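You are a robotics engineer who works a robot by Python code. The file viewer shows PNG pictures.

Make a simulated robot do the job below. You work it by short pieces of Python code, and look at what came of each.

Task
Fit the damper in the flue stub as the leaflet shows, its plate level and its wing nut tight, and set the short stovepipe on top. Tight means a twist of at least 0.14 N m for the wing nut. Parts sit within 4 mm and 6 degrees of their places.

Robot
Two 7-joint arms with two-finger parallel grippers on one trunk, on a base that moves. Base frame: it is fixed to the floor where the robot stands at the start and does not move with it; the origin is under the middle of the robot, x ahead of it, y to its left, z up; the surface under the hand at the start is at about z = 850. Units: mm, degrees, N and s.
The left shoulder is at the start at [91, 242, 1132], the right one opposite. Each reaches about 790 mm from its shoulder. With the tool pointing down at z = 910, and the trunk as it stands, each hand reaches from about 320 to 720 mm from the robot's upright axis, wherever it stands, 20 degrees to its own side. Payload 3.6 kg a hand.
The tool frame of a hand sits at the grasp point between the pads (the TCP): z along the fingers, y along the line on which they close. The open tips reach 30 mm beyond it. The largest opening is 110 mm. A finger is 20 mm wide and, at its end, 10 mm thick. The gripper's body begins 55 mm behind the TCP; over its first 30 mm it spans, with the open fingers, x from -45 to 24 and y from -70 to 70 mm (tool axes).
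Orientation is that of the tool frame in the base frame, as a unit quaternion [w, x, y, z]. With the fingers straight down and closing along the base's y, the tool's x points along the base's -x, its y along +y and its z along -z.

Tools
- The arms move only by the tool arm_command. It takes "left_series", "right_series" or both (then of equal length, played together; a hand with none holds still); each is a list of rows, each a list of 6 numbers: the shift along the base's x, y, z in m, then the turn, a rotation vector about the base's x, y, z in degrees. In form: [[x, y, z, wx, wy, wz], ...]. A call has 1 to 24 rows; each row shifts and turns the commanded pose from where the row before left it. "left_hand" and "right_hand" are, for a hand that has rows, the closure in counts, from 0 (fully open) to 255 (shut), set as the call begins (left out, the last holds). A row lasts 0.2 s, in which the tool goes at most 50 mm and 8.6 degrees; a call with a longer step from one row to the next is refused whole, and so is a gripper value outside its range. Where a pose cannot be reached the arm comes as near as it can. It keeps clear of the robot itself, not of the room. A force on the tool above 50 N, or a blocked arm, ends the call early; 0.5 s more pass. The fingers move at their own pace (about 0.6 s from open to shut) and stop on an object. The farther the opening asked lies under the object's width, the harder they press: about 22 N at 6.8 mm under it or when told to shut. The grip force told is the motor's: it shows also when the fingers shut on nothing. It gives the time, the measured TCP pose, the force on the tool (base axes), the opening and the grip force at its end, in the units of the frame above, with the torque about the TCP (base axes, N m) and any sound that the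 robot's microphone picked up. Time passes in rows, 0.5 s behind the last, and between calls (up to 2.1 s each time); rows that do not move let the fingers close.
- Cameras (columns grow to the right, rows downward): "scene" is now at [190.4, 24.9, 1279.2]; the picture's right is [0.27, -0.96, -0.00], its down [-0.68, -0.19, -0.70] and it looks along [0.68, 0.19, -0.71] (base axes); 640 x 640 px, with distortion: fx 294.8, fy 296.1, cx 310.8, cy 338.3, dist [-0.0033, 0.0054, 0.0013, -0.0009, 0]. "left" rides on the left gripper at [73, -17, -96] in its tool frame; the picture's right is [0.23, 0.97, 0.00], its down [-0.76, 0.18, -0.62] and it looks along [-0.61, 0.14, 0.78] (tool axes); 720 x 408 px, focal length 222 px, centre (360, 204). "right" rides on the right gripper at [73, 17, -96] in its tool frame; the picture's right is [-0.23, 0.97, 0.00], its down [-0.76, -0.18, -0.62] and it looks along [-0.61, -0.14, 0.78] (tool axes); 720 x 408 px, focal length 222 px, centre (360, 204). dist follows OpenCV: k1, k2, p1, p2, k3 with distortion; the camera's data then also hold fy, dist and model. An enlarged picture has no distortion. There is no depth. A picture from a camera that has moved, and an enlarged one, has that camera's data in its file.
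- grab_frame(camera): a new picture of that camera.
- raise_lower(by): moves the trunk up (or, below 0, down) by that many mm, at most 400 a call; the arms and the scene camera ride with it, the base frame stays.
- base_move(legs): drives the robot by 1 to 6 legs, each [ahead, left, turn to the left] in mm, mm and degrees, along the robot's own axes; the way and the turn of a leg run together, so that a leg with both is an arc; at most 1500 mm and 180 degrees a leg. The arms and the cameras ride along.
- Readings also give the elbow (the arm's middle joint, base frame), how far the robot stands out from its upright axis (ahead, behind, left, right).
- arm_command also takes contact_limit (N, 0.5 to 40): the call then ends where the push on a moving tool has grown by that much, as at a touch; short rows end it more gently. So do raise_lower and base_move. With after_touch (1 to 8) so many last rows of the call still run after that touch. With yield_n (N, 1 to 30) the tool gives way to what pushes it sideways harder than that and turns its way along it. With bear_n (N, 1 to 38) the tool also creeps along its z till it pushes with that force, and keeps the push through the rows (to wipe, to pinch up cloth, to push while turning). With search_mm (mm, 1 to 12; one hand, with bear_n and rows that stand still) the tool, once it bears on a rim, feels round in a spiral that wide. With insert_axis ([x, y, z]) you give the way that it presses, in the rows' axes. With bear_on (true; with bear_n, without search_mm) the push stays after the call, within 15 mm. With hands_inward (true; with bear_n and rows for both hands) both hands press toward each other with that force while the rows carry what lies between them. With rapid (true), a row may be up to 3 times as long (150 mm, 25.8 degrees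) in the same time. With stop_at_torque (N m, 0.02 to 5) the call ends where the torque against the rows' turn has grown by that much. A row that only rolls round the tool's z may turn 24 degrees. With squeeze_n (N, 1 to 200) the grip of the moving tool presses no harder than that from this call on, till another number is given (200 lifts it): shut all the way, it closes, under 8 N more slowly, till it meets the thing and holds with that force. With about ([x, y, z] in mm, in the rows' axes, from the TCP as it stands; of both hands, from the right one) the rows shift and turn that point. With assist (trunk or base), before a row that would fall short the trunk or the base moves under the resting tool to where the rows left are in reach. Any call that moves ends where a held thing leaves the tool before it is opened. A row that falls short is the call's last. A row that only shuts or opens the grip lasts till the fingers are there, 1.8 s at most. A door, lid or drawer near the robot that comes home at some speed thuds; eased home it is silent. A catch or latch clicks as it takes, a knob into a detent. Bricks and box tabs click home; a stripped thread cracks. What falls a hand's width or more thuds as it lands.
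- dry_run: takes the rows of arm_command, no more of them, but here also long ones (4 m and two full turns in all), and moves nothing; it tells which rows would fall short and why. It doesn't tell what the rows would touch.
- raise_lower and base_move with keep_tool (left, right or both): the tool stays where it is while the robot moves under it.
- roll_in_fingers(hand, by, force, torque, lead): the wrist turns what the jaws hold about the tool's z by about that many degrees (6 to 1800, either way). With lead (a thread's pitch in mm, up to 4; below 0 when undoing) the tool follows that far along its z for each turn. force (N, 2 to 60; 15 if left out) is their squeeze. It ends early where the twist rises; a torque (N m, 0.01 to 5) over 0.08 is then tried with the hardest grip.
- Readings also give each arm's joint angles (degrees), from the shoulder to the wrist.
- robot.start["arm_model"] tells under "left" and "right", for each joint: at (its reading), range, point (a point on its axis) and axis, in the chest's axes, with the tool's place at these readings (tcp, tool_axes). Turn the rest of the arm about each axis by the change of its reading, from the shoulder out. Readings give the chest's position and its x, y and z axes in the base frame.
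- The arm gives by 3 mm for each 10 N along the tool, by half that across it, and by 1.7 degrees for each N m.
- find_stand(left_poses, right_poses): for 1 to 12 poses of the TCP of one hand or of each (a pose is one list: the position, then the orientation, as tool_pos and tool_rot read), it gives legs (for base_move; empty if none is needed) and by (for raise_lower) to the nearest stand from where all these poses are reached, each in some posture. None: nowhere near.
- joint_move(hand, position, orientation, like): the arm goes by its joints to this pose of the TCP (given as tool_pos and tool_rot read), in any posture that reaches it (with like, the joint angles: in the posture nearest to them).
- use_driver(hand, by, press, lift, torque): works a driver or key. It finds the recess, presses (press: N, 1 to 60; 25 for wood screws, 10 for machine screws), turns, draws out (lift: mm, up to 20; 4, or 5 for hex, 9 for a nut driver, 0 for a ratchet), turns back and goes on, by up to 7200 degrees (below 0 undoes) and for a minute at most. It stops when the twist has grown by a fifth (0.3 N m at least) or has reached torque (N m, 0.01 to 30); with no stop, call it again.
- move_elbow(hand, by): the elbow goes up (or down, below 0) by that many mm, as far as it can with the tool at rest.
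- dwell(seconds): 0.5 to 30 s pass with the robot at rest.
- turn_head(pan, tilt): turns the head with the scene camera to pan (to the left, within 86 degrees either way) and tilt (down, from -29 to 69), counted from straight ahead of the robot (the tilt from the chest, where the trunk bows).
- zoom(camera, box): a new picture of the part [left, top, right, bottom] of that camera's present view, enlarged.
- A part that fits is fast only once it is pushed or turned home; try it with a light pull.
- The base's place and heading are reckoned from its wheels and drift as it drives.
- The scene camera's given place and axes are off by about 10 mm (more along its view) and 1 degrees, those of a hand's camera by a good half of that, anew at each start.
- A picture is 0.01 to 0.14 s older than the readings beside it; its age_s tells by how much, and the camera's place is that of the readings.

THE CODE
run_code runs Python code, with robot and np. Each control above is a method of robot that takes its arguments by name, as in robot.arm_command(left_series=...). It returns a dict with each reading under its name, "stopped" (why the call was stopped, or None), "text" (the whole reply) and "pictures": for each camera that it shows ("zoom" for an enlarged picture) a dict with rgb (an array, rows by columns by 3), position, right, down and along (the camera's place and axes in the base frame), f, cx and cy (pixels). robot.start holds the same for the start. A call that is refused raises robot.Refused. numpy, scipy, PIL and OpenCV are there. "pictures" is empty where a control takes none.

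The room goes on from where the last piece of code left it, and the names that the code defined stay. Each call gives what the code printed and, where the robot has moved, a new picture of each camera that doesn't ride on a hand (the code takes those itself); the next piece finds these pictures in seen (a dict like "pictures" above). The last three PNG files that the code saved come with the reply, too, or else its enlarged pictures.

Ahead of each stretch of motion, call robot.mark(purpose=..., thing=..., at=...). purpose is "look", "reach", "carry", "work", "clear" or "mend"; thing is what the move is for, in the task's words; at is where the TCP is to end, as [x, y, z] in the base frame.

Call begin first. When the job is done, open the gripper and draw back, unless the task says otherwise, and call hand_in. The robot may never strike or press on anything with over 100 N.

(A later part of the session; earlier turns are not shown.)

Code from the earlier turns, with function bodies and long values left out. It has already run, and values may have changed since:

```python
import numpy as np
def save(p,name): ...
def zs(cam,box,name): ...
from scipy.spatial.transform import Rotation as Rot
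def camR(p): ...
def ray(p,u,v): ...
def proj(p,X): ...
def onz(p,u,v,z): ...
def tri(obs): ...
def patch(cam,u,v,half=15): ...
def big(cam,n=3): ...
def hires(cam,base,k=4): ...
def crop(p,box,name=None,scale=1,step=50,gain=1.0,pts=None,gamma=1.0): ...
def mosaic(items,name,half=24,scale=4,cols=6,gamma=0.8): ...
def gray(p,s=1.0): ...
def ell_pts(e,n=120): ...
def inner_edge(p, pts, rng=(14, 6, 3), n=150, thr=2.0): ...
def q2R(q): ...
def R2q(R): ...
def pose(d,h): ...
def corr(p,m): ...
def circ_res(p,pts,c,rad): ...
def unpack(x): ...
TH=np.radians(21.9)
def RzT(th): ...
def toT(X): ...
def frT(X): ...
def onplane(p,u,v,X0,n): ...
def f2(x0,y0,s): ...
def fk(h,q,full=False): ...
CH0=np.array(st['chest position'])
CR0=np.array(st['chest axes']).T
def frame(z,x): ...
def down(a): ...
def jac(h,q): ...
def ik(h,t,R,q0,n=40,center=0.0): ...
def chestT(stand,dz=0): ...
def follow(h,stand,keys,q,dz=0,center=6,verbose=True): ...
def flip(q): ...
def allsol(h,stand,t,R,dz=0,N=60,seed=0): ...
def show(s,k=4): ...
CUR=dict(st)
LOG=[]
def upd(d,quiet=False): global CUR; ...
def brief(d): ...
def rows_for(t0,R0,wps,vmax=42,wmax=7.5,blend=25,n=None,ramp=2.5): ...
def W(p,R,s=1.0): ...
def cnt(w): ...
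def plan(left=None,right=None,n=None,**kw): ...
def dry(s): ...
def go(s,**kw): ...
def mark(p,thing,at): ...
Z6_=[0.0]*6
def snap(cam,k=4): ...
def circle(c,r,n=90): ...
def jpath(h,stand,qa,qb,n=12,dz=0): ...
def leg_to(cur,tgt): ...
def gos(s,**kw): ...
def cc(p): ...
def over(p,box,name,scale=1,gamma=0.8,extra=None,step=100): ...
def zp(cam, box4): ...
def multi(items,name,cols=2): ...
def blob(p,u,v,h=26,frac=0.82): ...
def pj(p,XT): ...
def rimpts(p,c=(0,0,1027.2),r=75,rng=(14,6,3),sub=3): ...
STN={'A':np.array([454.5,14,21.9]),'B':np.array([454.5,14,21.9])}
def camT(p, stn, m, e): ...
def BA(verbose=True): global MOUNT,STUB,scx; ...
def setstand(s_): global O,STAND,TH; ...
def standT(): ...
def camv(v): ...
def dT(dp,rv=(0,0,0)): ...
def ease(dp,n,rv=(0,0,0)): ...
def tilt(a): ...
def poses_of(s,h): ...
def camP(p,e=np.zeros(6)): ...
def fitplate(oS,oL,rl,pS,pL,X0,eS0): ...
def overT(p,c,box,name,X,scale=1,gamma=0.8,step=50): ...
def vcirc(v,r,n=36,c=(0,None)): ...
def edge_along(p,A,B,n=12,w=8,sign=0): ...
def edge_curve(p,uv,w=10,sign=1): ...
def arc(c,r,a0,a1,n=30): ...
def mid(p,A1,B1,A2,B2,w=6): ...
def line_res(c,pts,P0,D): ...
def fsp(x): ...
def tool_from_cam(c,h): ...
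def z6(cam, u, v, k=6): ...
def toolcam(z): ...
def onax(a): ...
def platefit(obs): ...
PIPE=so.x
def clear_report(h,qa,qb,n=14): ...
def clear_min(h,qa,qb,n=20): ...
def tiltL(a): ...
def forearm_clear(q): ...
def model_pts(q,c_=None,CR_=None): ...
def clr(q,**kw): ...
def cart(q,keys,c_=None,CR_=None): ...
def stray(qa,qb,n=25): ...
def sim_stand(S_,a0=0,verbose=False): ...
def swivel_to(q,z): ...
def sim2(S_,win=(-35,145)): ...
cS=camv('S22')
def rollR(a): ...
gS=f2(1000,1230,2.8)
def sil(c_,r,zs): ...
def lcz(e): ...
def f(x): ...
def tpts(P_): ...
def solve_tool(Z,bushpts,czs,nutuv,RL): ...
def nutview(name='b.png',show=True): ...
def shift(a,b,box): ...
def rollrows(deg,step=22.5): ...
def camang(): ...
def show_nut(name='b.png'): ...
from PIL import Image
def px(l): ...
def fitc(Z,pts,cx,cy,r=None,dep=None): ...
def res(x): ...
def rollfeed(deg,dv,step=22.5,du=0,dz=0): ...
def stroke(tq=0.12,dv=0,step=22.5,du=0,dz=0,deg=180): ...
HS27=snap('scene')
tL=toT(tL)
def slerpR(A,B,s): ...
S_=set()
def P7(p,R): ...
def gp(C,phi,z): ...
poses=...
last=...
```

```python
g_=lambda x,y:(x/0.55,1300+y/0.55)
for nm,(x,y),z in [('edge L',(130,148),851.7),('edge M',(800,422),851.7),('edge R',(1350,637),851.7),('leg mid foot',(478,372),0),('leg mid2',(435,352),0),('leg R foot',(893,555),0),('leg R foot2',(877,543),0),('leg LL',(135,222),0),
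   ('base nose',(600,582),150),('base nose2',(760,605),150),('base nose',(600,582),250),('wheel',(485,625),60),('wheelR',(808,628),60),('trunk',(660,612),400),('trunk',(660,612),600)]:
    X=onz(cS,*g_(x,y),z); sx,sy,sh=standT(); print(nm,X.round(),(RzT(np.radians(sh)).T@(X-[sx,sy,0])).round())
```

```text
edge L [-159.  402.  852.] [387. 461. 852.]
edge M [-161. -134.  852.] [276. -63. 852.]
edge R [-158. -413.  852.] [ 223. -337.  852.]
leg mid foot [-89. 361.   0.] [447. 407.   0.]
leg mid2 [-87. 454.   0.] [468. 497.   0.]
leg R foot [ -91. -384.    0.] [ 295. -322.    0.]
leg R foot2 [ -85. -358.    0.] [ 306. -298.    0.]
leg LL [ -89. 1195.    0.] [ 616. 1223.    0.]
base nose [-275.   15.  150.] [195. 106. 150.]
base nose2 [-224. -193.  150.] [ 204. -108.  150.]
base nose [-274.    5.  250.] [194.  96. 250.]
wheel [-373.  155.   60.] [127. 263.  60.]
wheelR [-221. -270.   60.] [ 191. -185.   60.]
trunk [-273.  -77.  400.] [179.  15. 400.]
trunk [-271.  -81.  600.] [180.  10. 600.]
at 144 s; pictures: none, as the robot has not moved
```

```python
mark('clear','wing nut',frT(tL+[0,42,0]))
d=gos(dict(left_series=[Z6_]+ease([0,42,0],4)),left_hand=cnt(45))
HS28=snap('scene'); crop(HS28,[900,1230,1520,1480],'a.png',2.3,gamma=0.7); crop(HS28,[1000,1230,1520,1480],'c.png',2.8,gamma=0.7)
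Z43=z6('left',1455,450,5); crop(Z43,[100,0,620,408],'b.png',2,gamma=0.7)
```

```text
t 145.9 stop None
 l T[  1.4 156.6 972.1] z[-0.01 -1.    0.01] x[ 0.86 -0.    0.51] F[-0.1 -0.3 -0.4] M[0.   0.03 0.03] w44.5 g0.1 q[ 52  46 -41  82 -63  98 -57]
 r T[  -0.5 -129.7  971.7] z[ 0.01  1.   -0.  ] x[0.12 0.   0.99] F[-0.4  0.6  0.1] M[ 0.    0.01 -0.06] w22.8 g21.8 q[ 40  57 -48 121 -46  30 -84] ["left joints allow a turn about the tool's z of: [120.0, -270.0]"]
at 146 s; pictures: scene, a.png, c.png, b.png
```

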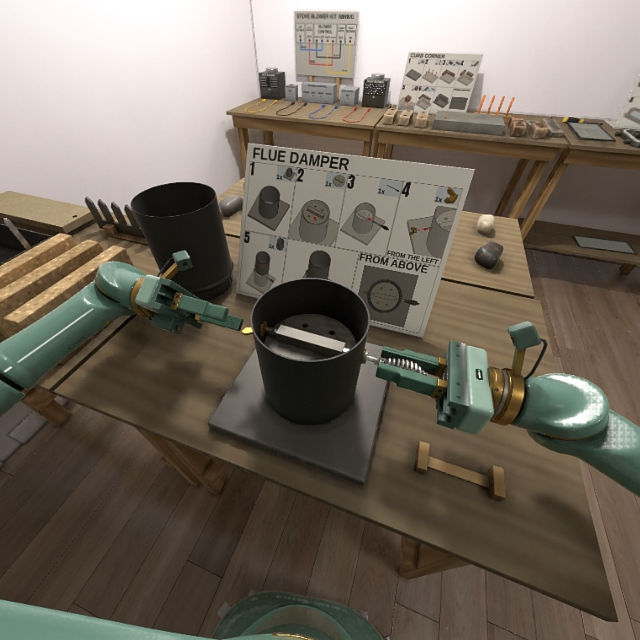

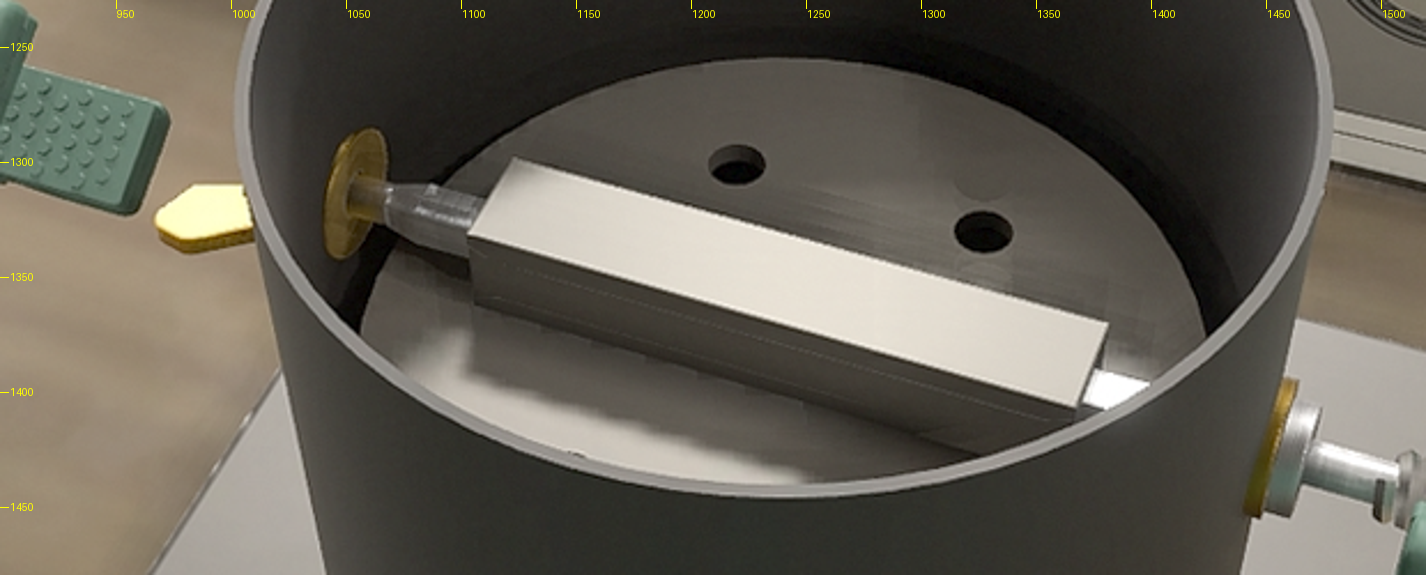

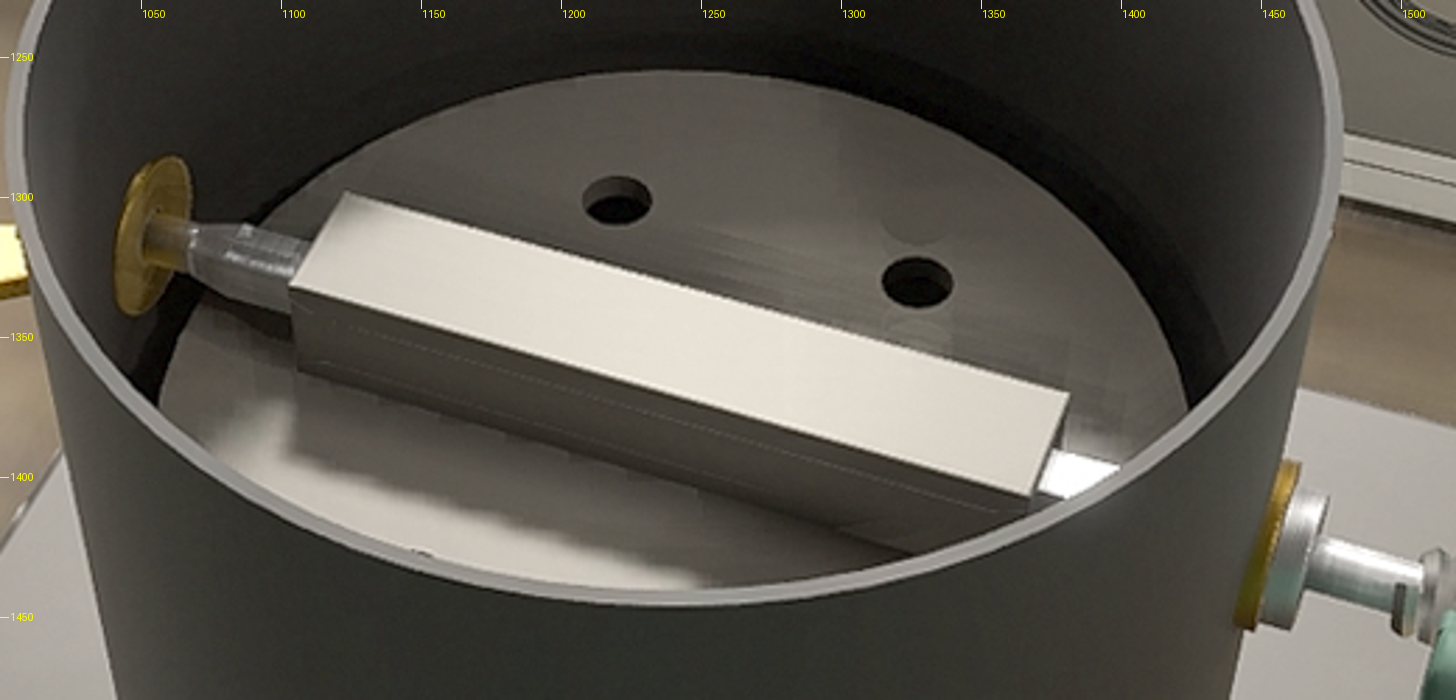

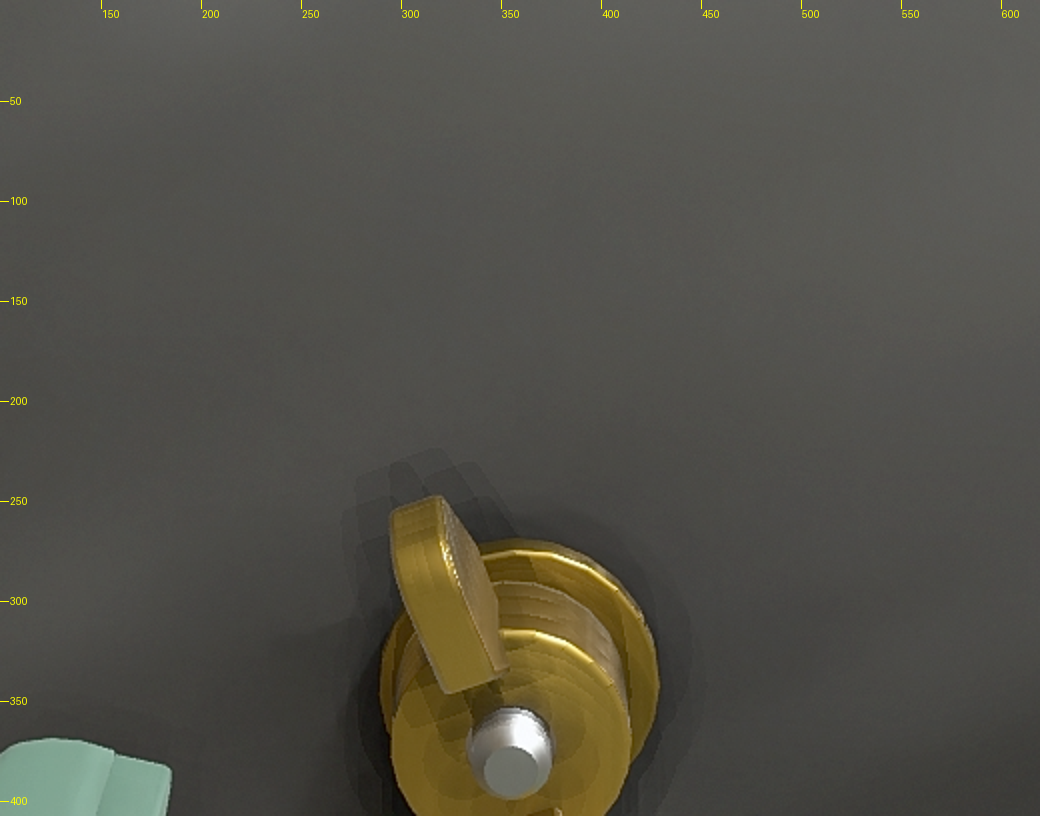

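```python
mark('clear','damper spindle',CUR['right_tool_pos'])
d=gos(dict(right_series=[Z6_]),right_hand=cnt(50))
HS29=snap('scene'); crop(HS29,[1000,1230,1520,1480],'a.png',2.8,gamma=0.7); crop(HS29,[1400,1330,1850,1630],'b.png',3,gamma=0.7)
```

```text
t 146.5 stop None
 l T[  1.4 156.4 972. ] z[-0.01 -1.    0.  ] x[ 0.86 -0.    0.51] F[-0.1  0.  -0.2] M[-0.01  0.02  0.04] w44.5 g0.0 q[ 52  46 -41  82 -63  98 -57]
 r T[  -0.1 -129.6  971.8] z[-0.01  1.   -0.  ] x[0.12 0.   0.99] F[0.8 1.2 1.2] M[ 0.02  0.   -0.04] w50.1 g0.1 q[ 40  56 -48 121 -46  31 -84] ["right joints allow a turn about the tool's z of: [350.0, -100.0]"]
at 147 s; pictures: scene, a.png, b.png
```

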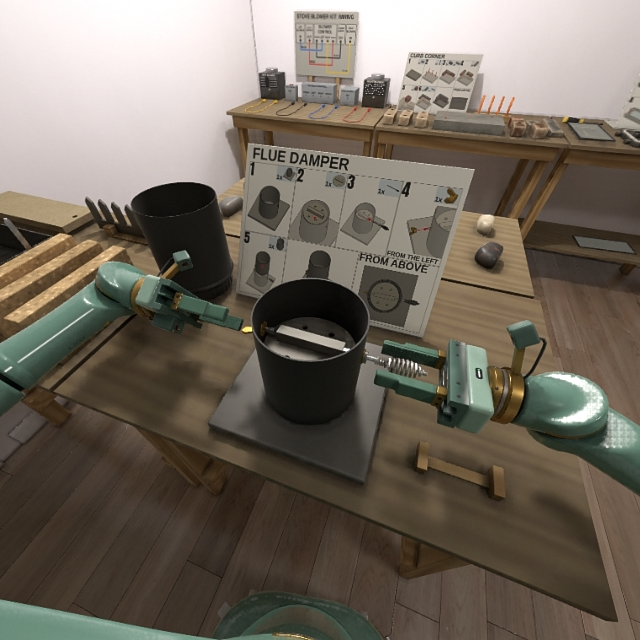

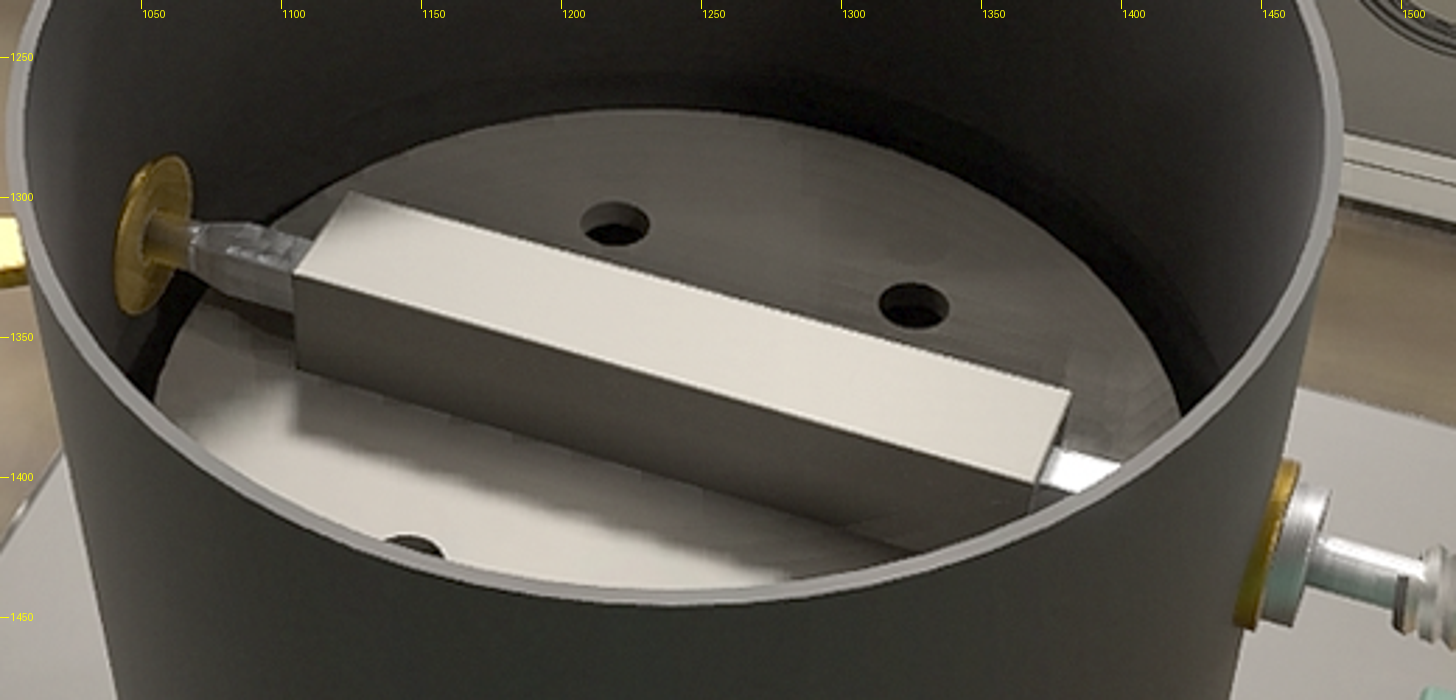

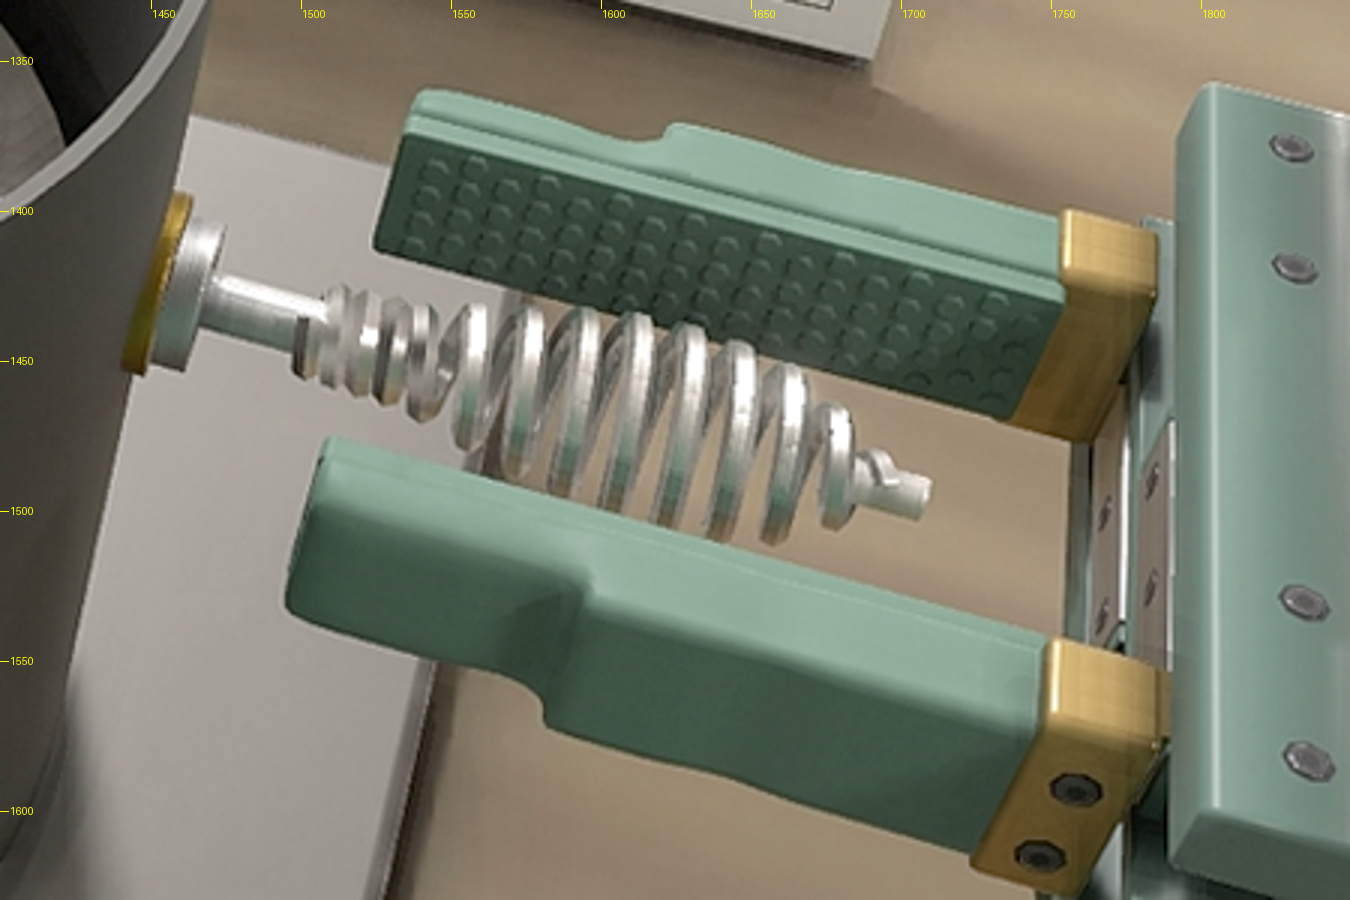

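```python
HS30=snap('scene'); print(shift(HS29,HS30,[1150,1270,1400,1380]))
oS3=dict(h3=gS(615,224),h4=gS(914,305),fTR=gS(352,192),fTL=gS(294,272),fBL=gS(297,368),nTR=gS(1071,391),nTL=gS(1034,483))
platefit([(cS,oS3)])
a=crop(HS28,[1410,1370,1560,1480],None,7,gamma=0.7,step=10); b=crop(HS30,[1410,1370,1560,1480],None,7,gamma=0.7,step=10)
M=Image.new('RGB',(a.size[0],a.size[1]*2)); M.paste(a,(0,0)); M.paste(b,(0,a.size[1])); M.save('a.png')
HR30=snap('right'); crop(HR30,[1100,350,1800,1150],'b.png',1.6,gamma=0.7)
crop(HS30,[1000,1230,1520,1480],'c.png',2.8,gamma=0.7)
```

```text
[-0.03  0.01]
plate axis point [ 1.98  0.91 -2.59] rot u,v,z [-0.    6.75 -0.46] rms 0.3490438887768893
at 147 s; pictures: a.png, b.png, c.png
```

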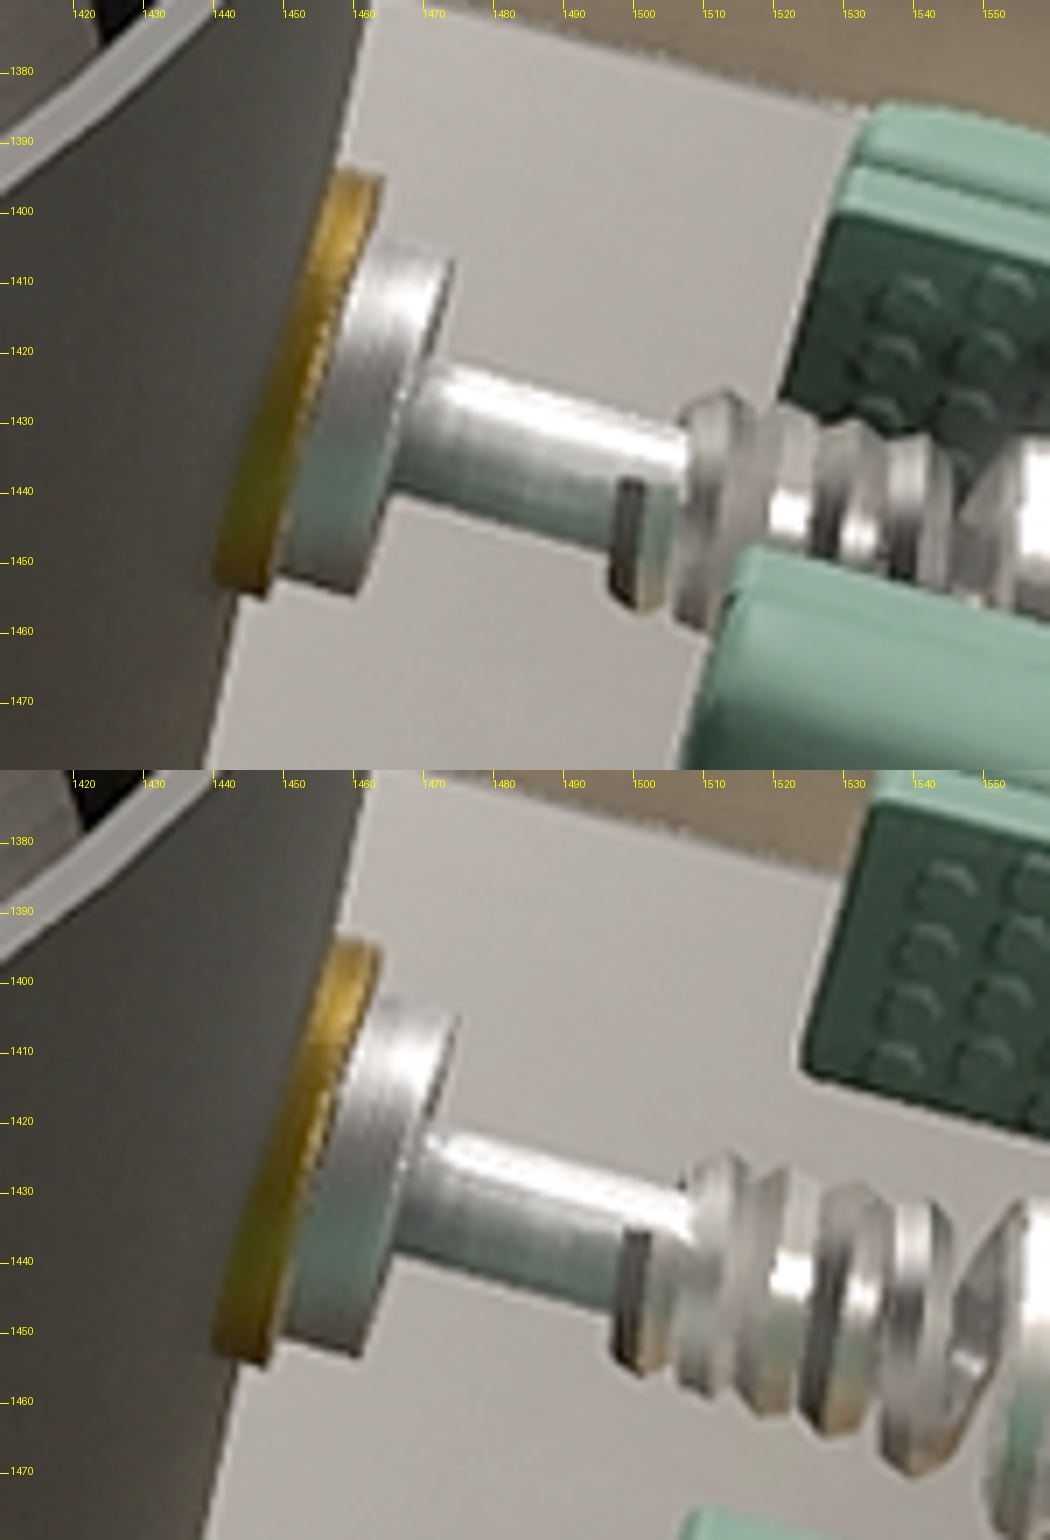

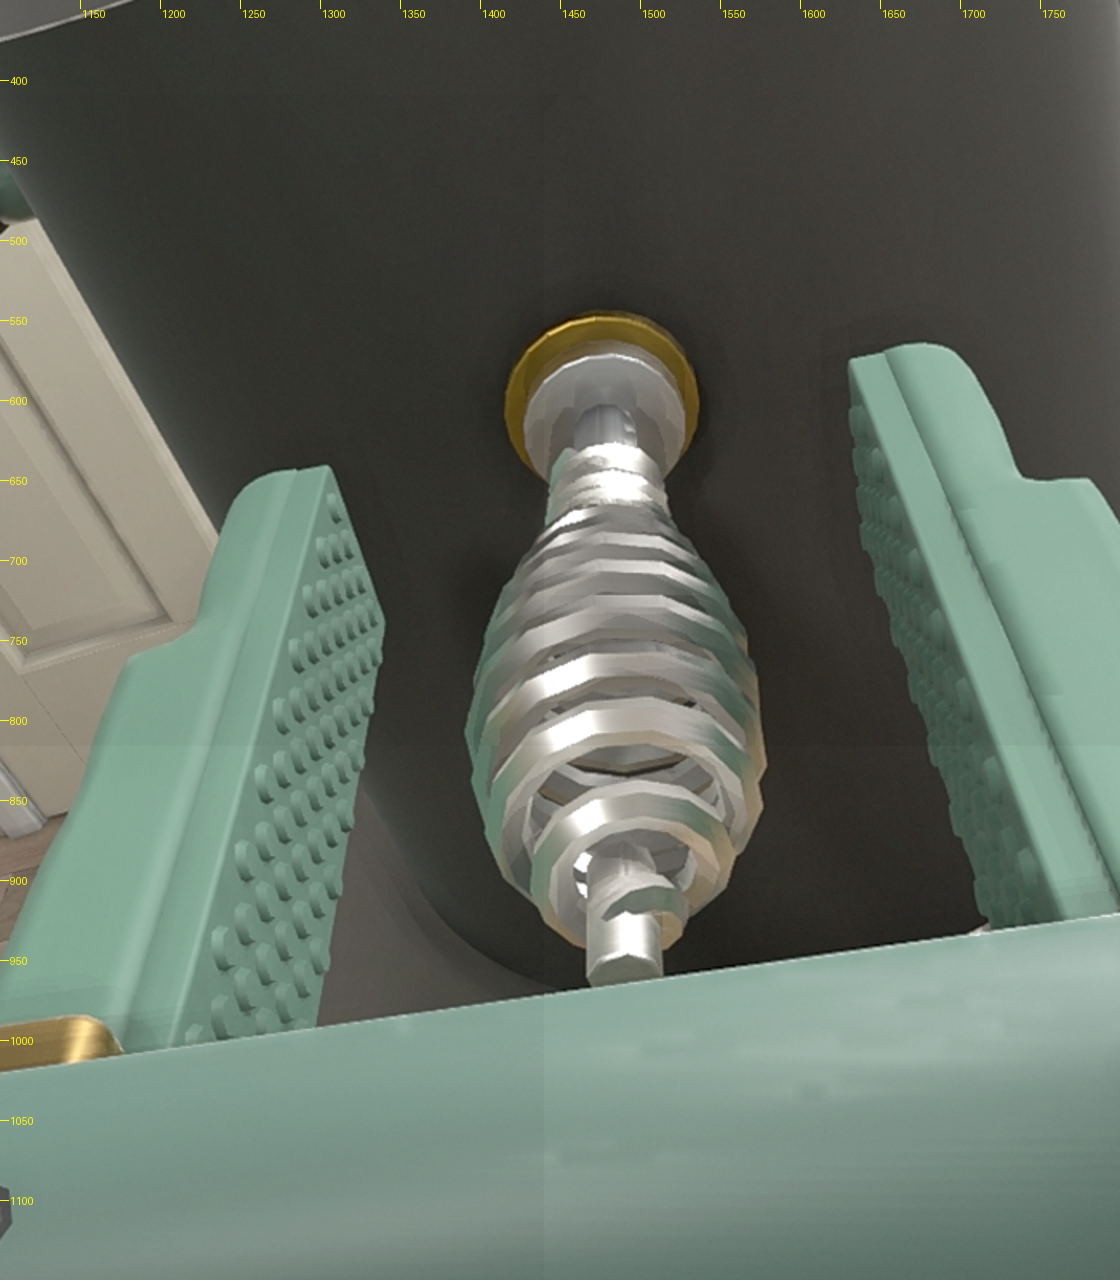

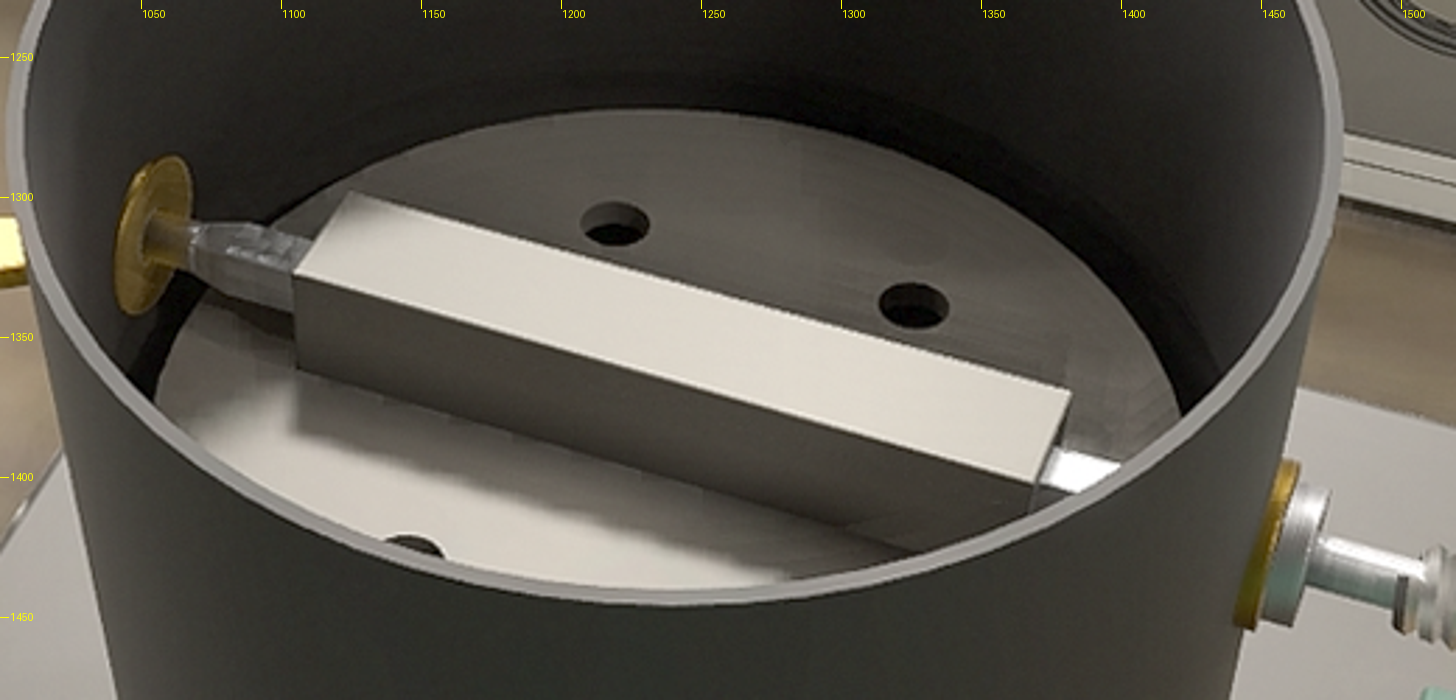

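```python
mark('mend','damper plate',CUR['right_tool_pos'])
d=gos(dict(right_series=[dT([0.6,0,0]),Z6_,Z6_]+ease([0,0,0],4,[0,-10,0])),right_hand=255)
HS31=snap('scene'); crop(HS31,[1000,1230,1520,1480],'a.png',2.8,gamma=0.7)
ims=[crop(H,[1410,1380,1560,1470],None,5,gamma=0.7,step=10) for H in (HS28,HS30,HS31)]
M=Image.new('RGB',(ims[0].size[0],ims[0].size[1]*3)); [M.paste(im,(0,i*im.size[1])) for i,im in enumerate(ims)]; M.save('b.png')
```

```text
t 148.5 stop None
 l T[  1.4 156.3 972. ] z[-0.01 -1.    0.  ] x[ 0.86 -0.    0.51] F[ 0.  -0.4  0. ] M[ 0.01 -0.    0.01] w44.5 g0.1 q[ 52  46 -41  82 -63  98 -57]
 r T[   0.6 -128.6  972.6] z[-0.    1.    0.01] x[-0.05 -0.01  1.  ] F[-2.5 -0.2  0.3] M[-0.01 -0.02  0.02] w23.2 g21.8 q[ 38  55 -46 121 -49  32 -93] ["right joints allow a turn about the tool's z of: [360.0, -90.0]"]
at 148 s; pictures: scene, a.png, b.png
```

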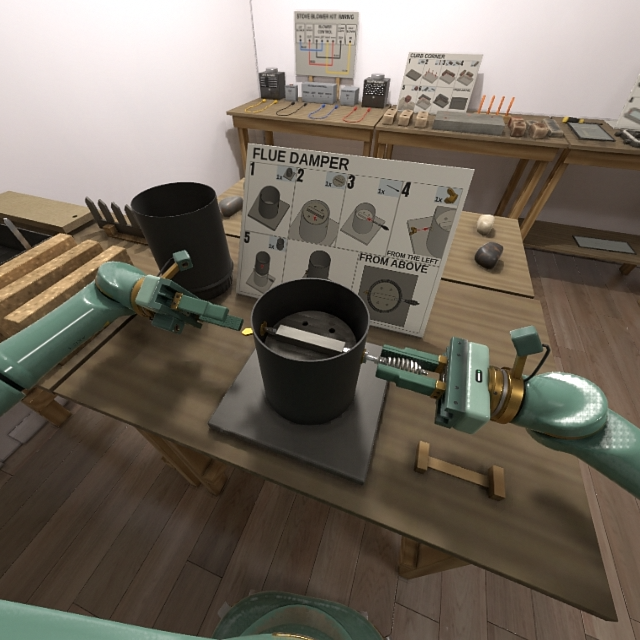

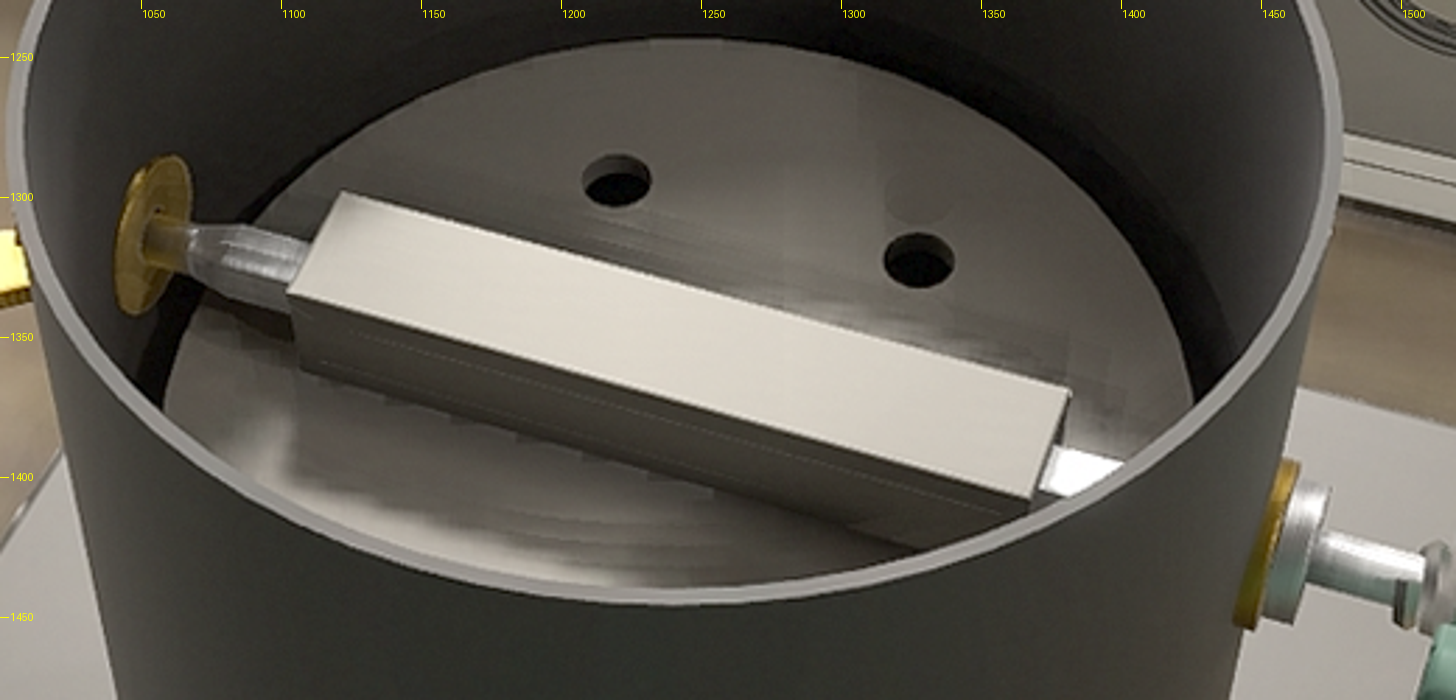

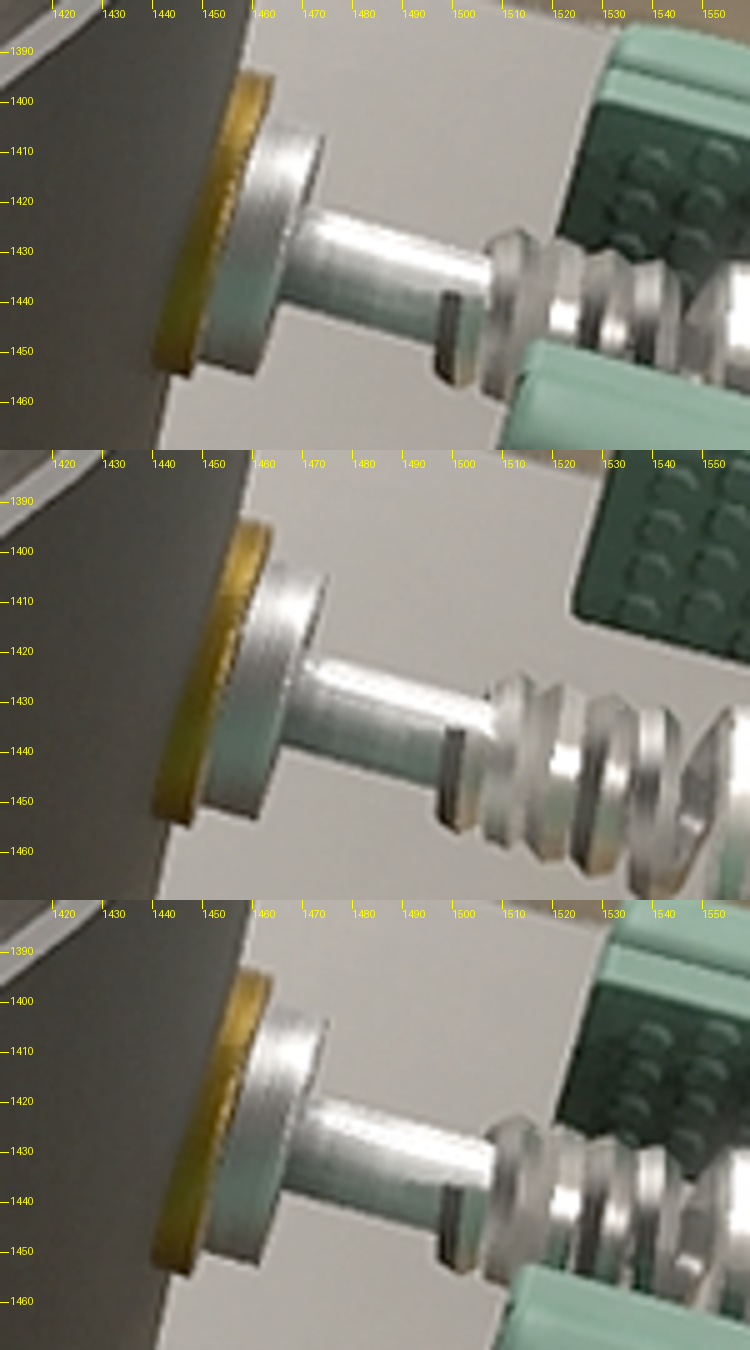

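```python
mark('mend','damper plate',CUR['right_tool_pos'])
d=gos(dict(right_series=ease([-0.4,0,0],2,[0,3.5,0])))
HS32=snap('scene'); crop(HS32,[1000,1230,1520,1480],'a.png',2.8,gamma=0.7)
mark('clear','damper spindle',CUR['right_tool_pos'])
d=gos(dict(right_series=[Z6_]),right_hand=cnt(50))
HS33=snap('scene'); crop(HS33,[1000,1230,1520,1480],'b.png',2.8,gamma=0.7)
```

```text
t 149.1 stop None
 l T[  1.1 156.3 972.3] z[-0.01 -1.    0.  ] x[ 0.86 -0.    0.51] F[-0.3  0.7 -0.9] M[0.01 0.03 0.  ] w44.5 g0.1 q[ 52  46 -41  82 -63  98 -57]
 r T[   0.6 -128.6  972.6] z[-0.  1.  0.] x[ 0.01 -0.    1.  ] F[-2.7 -0.5 -0.2] M[ 0.07 -0.02 -0.04] w23.2 g22.2 q[ 39  56 -47 121 -48  32 -89] ["right joints allow a turn about the tool's z of: [350.0, -90.0]"]
t 149.8 stop None
 l T[  1.4 156.4 972. ] z[-0.01 -1.    0.  ] x[ 0.86 -0.    0.51] F[ 0.1 -0.   0.2] M[-0.01  0.05  0.  ] w44.5 g0.1 q[ 52  46 -41  82 -63  98 -57]
 r T[   2.9 -129.6  972.1] z[ 0.  1. -0.] x[0.01 0.   1.  ] F[-0.2 -0.1 -0.2] M[ 0.03 -0.02  0.03] w50.0 g0.0 q[ 39  56 -47 121 -48  32 -89] ["right joints allow a turn about the tool's z of: [350.0, -90.0]"]
at 150 s; pictures: scene, a.png, b.png
```

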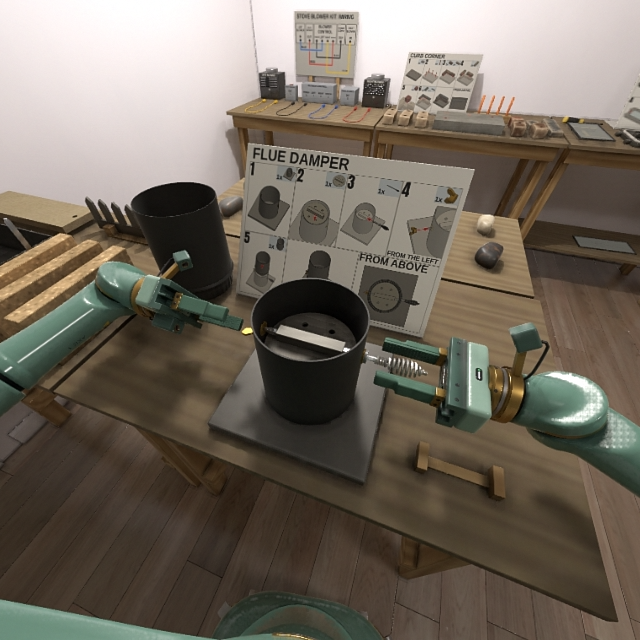

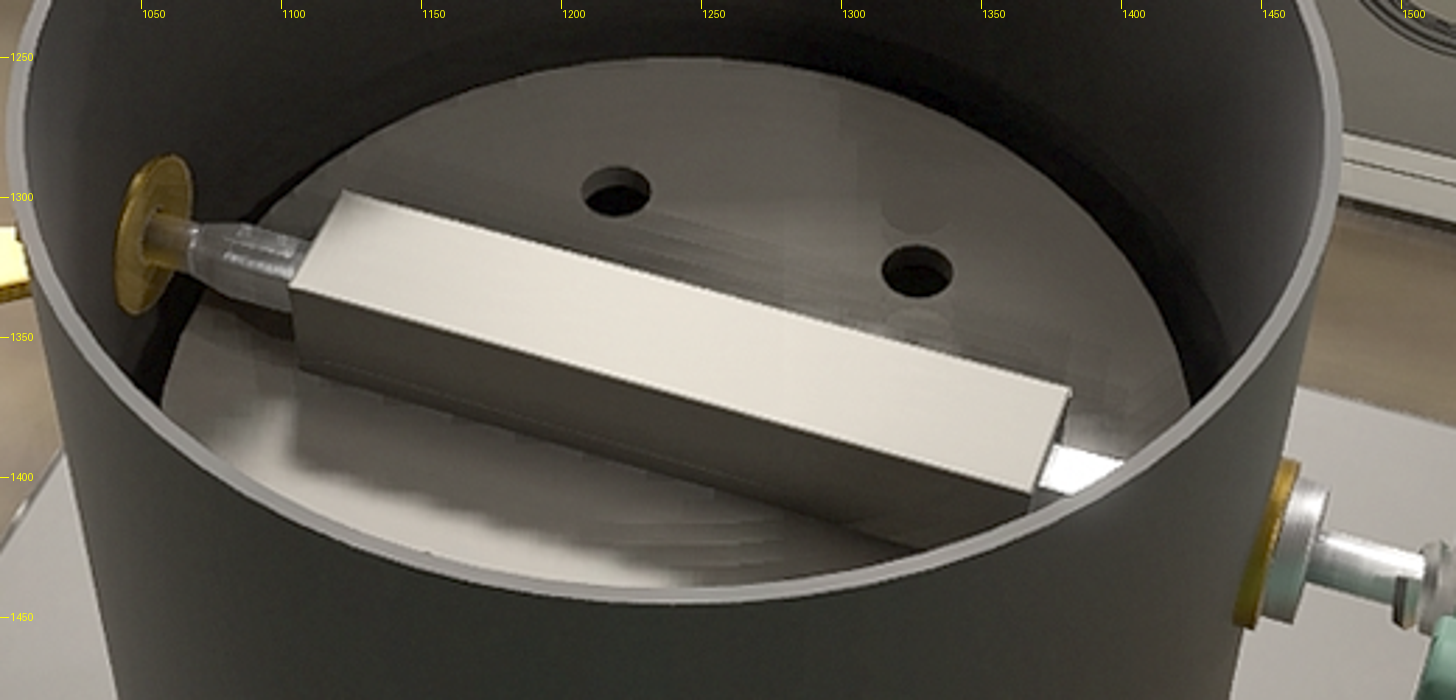

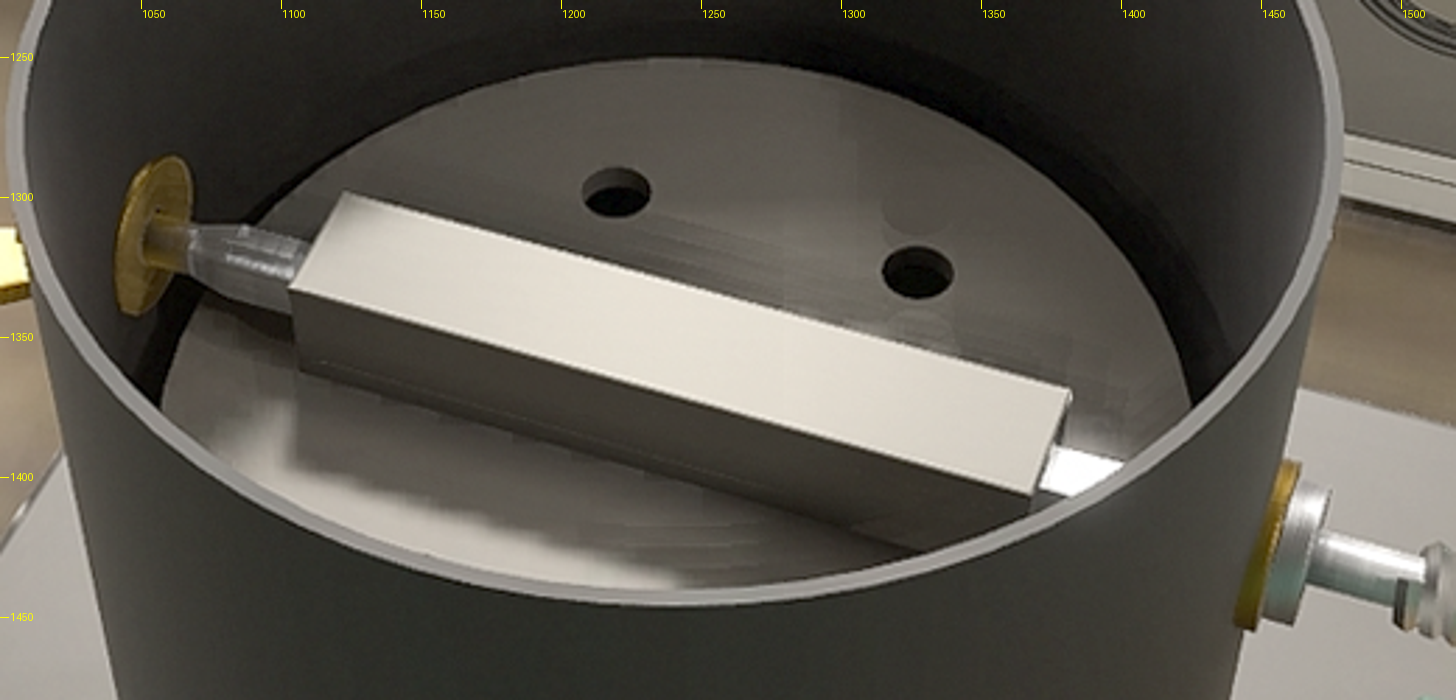

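```python
oS4=dict(h3=gS(616,192),h4=gS(918,272),fTR=gS(344,192),fTL=gS(289,289),fBL=gS(301,370),nTR=gS(1072,390),nTL=gS(1031,495))
platefit([(cS,oS4)])
tR,RR=pose(CUR,'right'); tR=toT(tR)
mark('clear','damper spindle',frT(tR+[0,-90,0]))
d=gos(dict(right_series=ease([0,-90,0],5)))
HS34=snap('scene'); crop(HS34,[1000,1230,1520,1480],'a.png',2.8,gamma=0.7)
if d and not d['stopped']:
    mark('reach','short stovepipe',np.array(CUR['left_tool_pos'])+[0,0,220])
    d=upd(robot.raise_lower(by=220)); print(d['text'])
```

```text
plate axis point [ 1.51  0.73 -2.06] rot u,v,z [-0.03 -1.54 -0.07] rms 0.33511913831355894
t 151.3 stop None
 l T[  1.3 156.4 972. ] z[-0.01 -1.    0.  ] x[ 0.86 -0.    0.51] F[ 0.2 -0.4  1.2] M[ 0.01 -0.01  0.  ] w44.5 g0.0 q[ 52  46 -41  82 -63  98 -57]
 r T[  -1.6 -218.5  974. ] z[ 0.  1. -0.] x[0.01 0.   1.  ] F[ 0.4  0.4 -0.9] M[-0.   -0.01  0.02] w50.0 g0.0 q[  21   68  -28  120  -36   46 -107] ["right joints allow a turn about the tool's z of: [310.0, -80.0]"]
t 154.6 stop None
 l T[   0.6  156.4 1189.7] z[-0.01 -1.    0.  ] x[ 0.86 -0.    0.51] F[-1.1  0.2  0.3] M[-0.05  0.01 -0.01] w44.5 g0.0 q[ 54  38 -48  63 -67 107 -65]
 r T[   1.  -219.1 1190.8] z[0. 1. 0.] x[ 0.01 -0.    1.  ] F[0.3 0.4 0. ] M[ 0.02 -0.02  0.04] w50.0 g0.0 q[ 20  55 -26 108 -54  57 -97] 
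time_s: 154.6
left_tool_pos: [400.1, 162.5, 1189.7]
left_tool_rot: [0.635, 0.704, -0.052, 0.314]
left_ft_force: [-1.1, -0.2, 0.3]
left_moment: [-0.05, -0.01, -0.01]
left_grip_width: 44.5
left_gripper_force: 0.0
left_joint angles: [54.2, 38.1, -48.2, 62.8, -66.7, 107.2, -65.2]
left_elbow: [65.1, 215.0, 1205.9]
right_tool_pos: [543.7, -184.4, 1190.8]
right_tool_rot: [0.59, -0.397, -0.585, -0.39]
right_ft_force: [0.1, 0.5, 0.0]
right_moment: [0.03, -0.01, 0.04]
right_grip_width: 50.0
right_gripper_force: 0.0
right_joint angles: [19.9, 54.7, -26.3, 107.9, -53.5, 56.7, -96.8]
right_elbow: [468.0, -609.6, 1179.7]
trunk travel left (down, up): [-469.0, 295.0]
robot x, y, heading: [96.9, -270.2, 34.1]
stands out: [616.0, 316.0, 493.0, 567.0]
chest position: [108.5, -262.0, 1354.3]
chest axes: [[0.8258, 0.5625, -0.0405], [-0.563, 0.8265, 0.0], [0.0335, 0.0228, 0.9992]]
head pan, tilt: [8.0, 48.1]
at 155 s; pictures: scene, a.png
```

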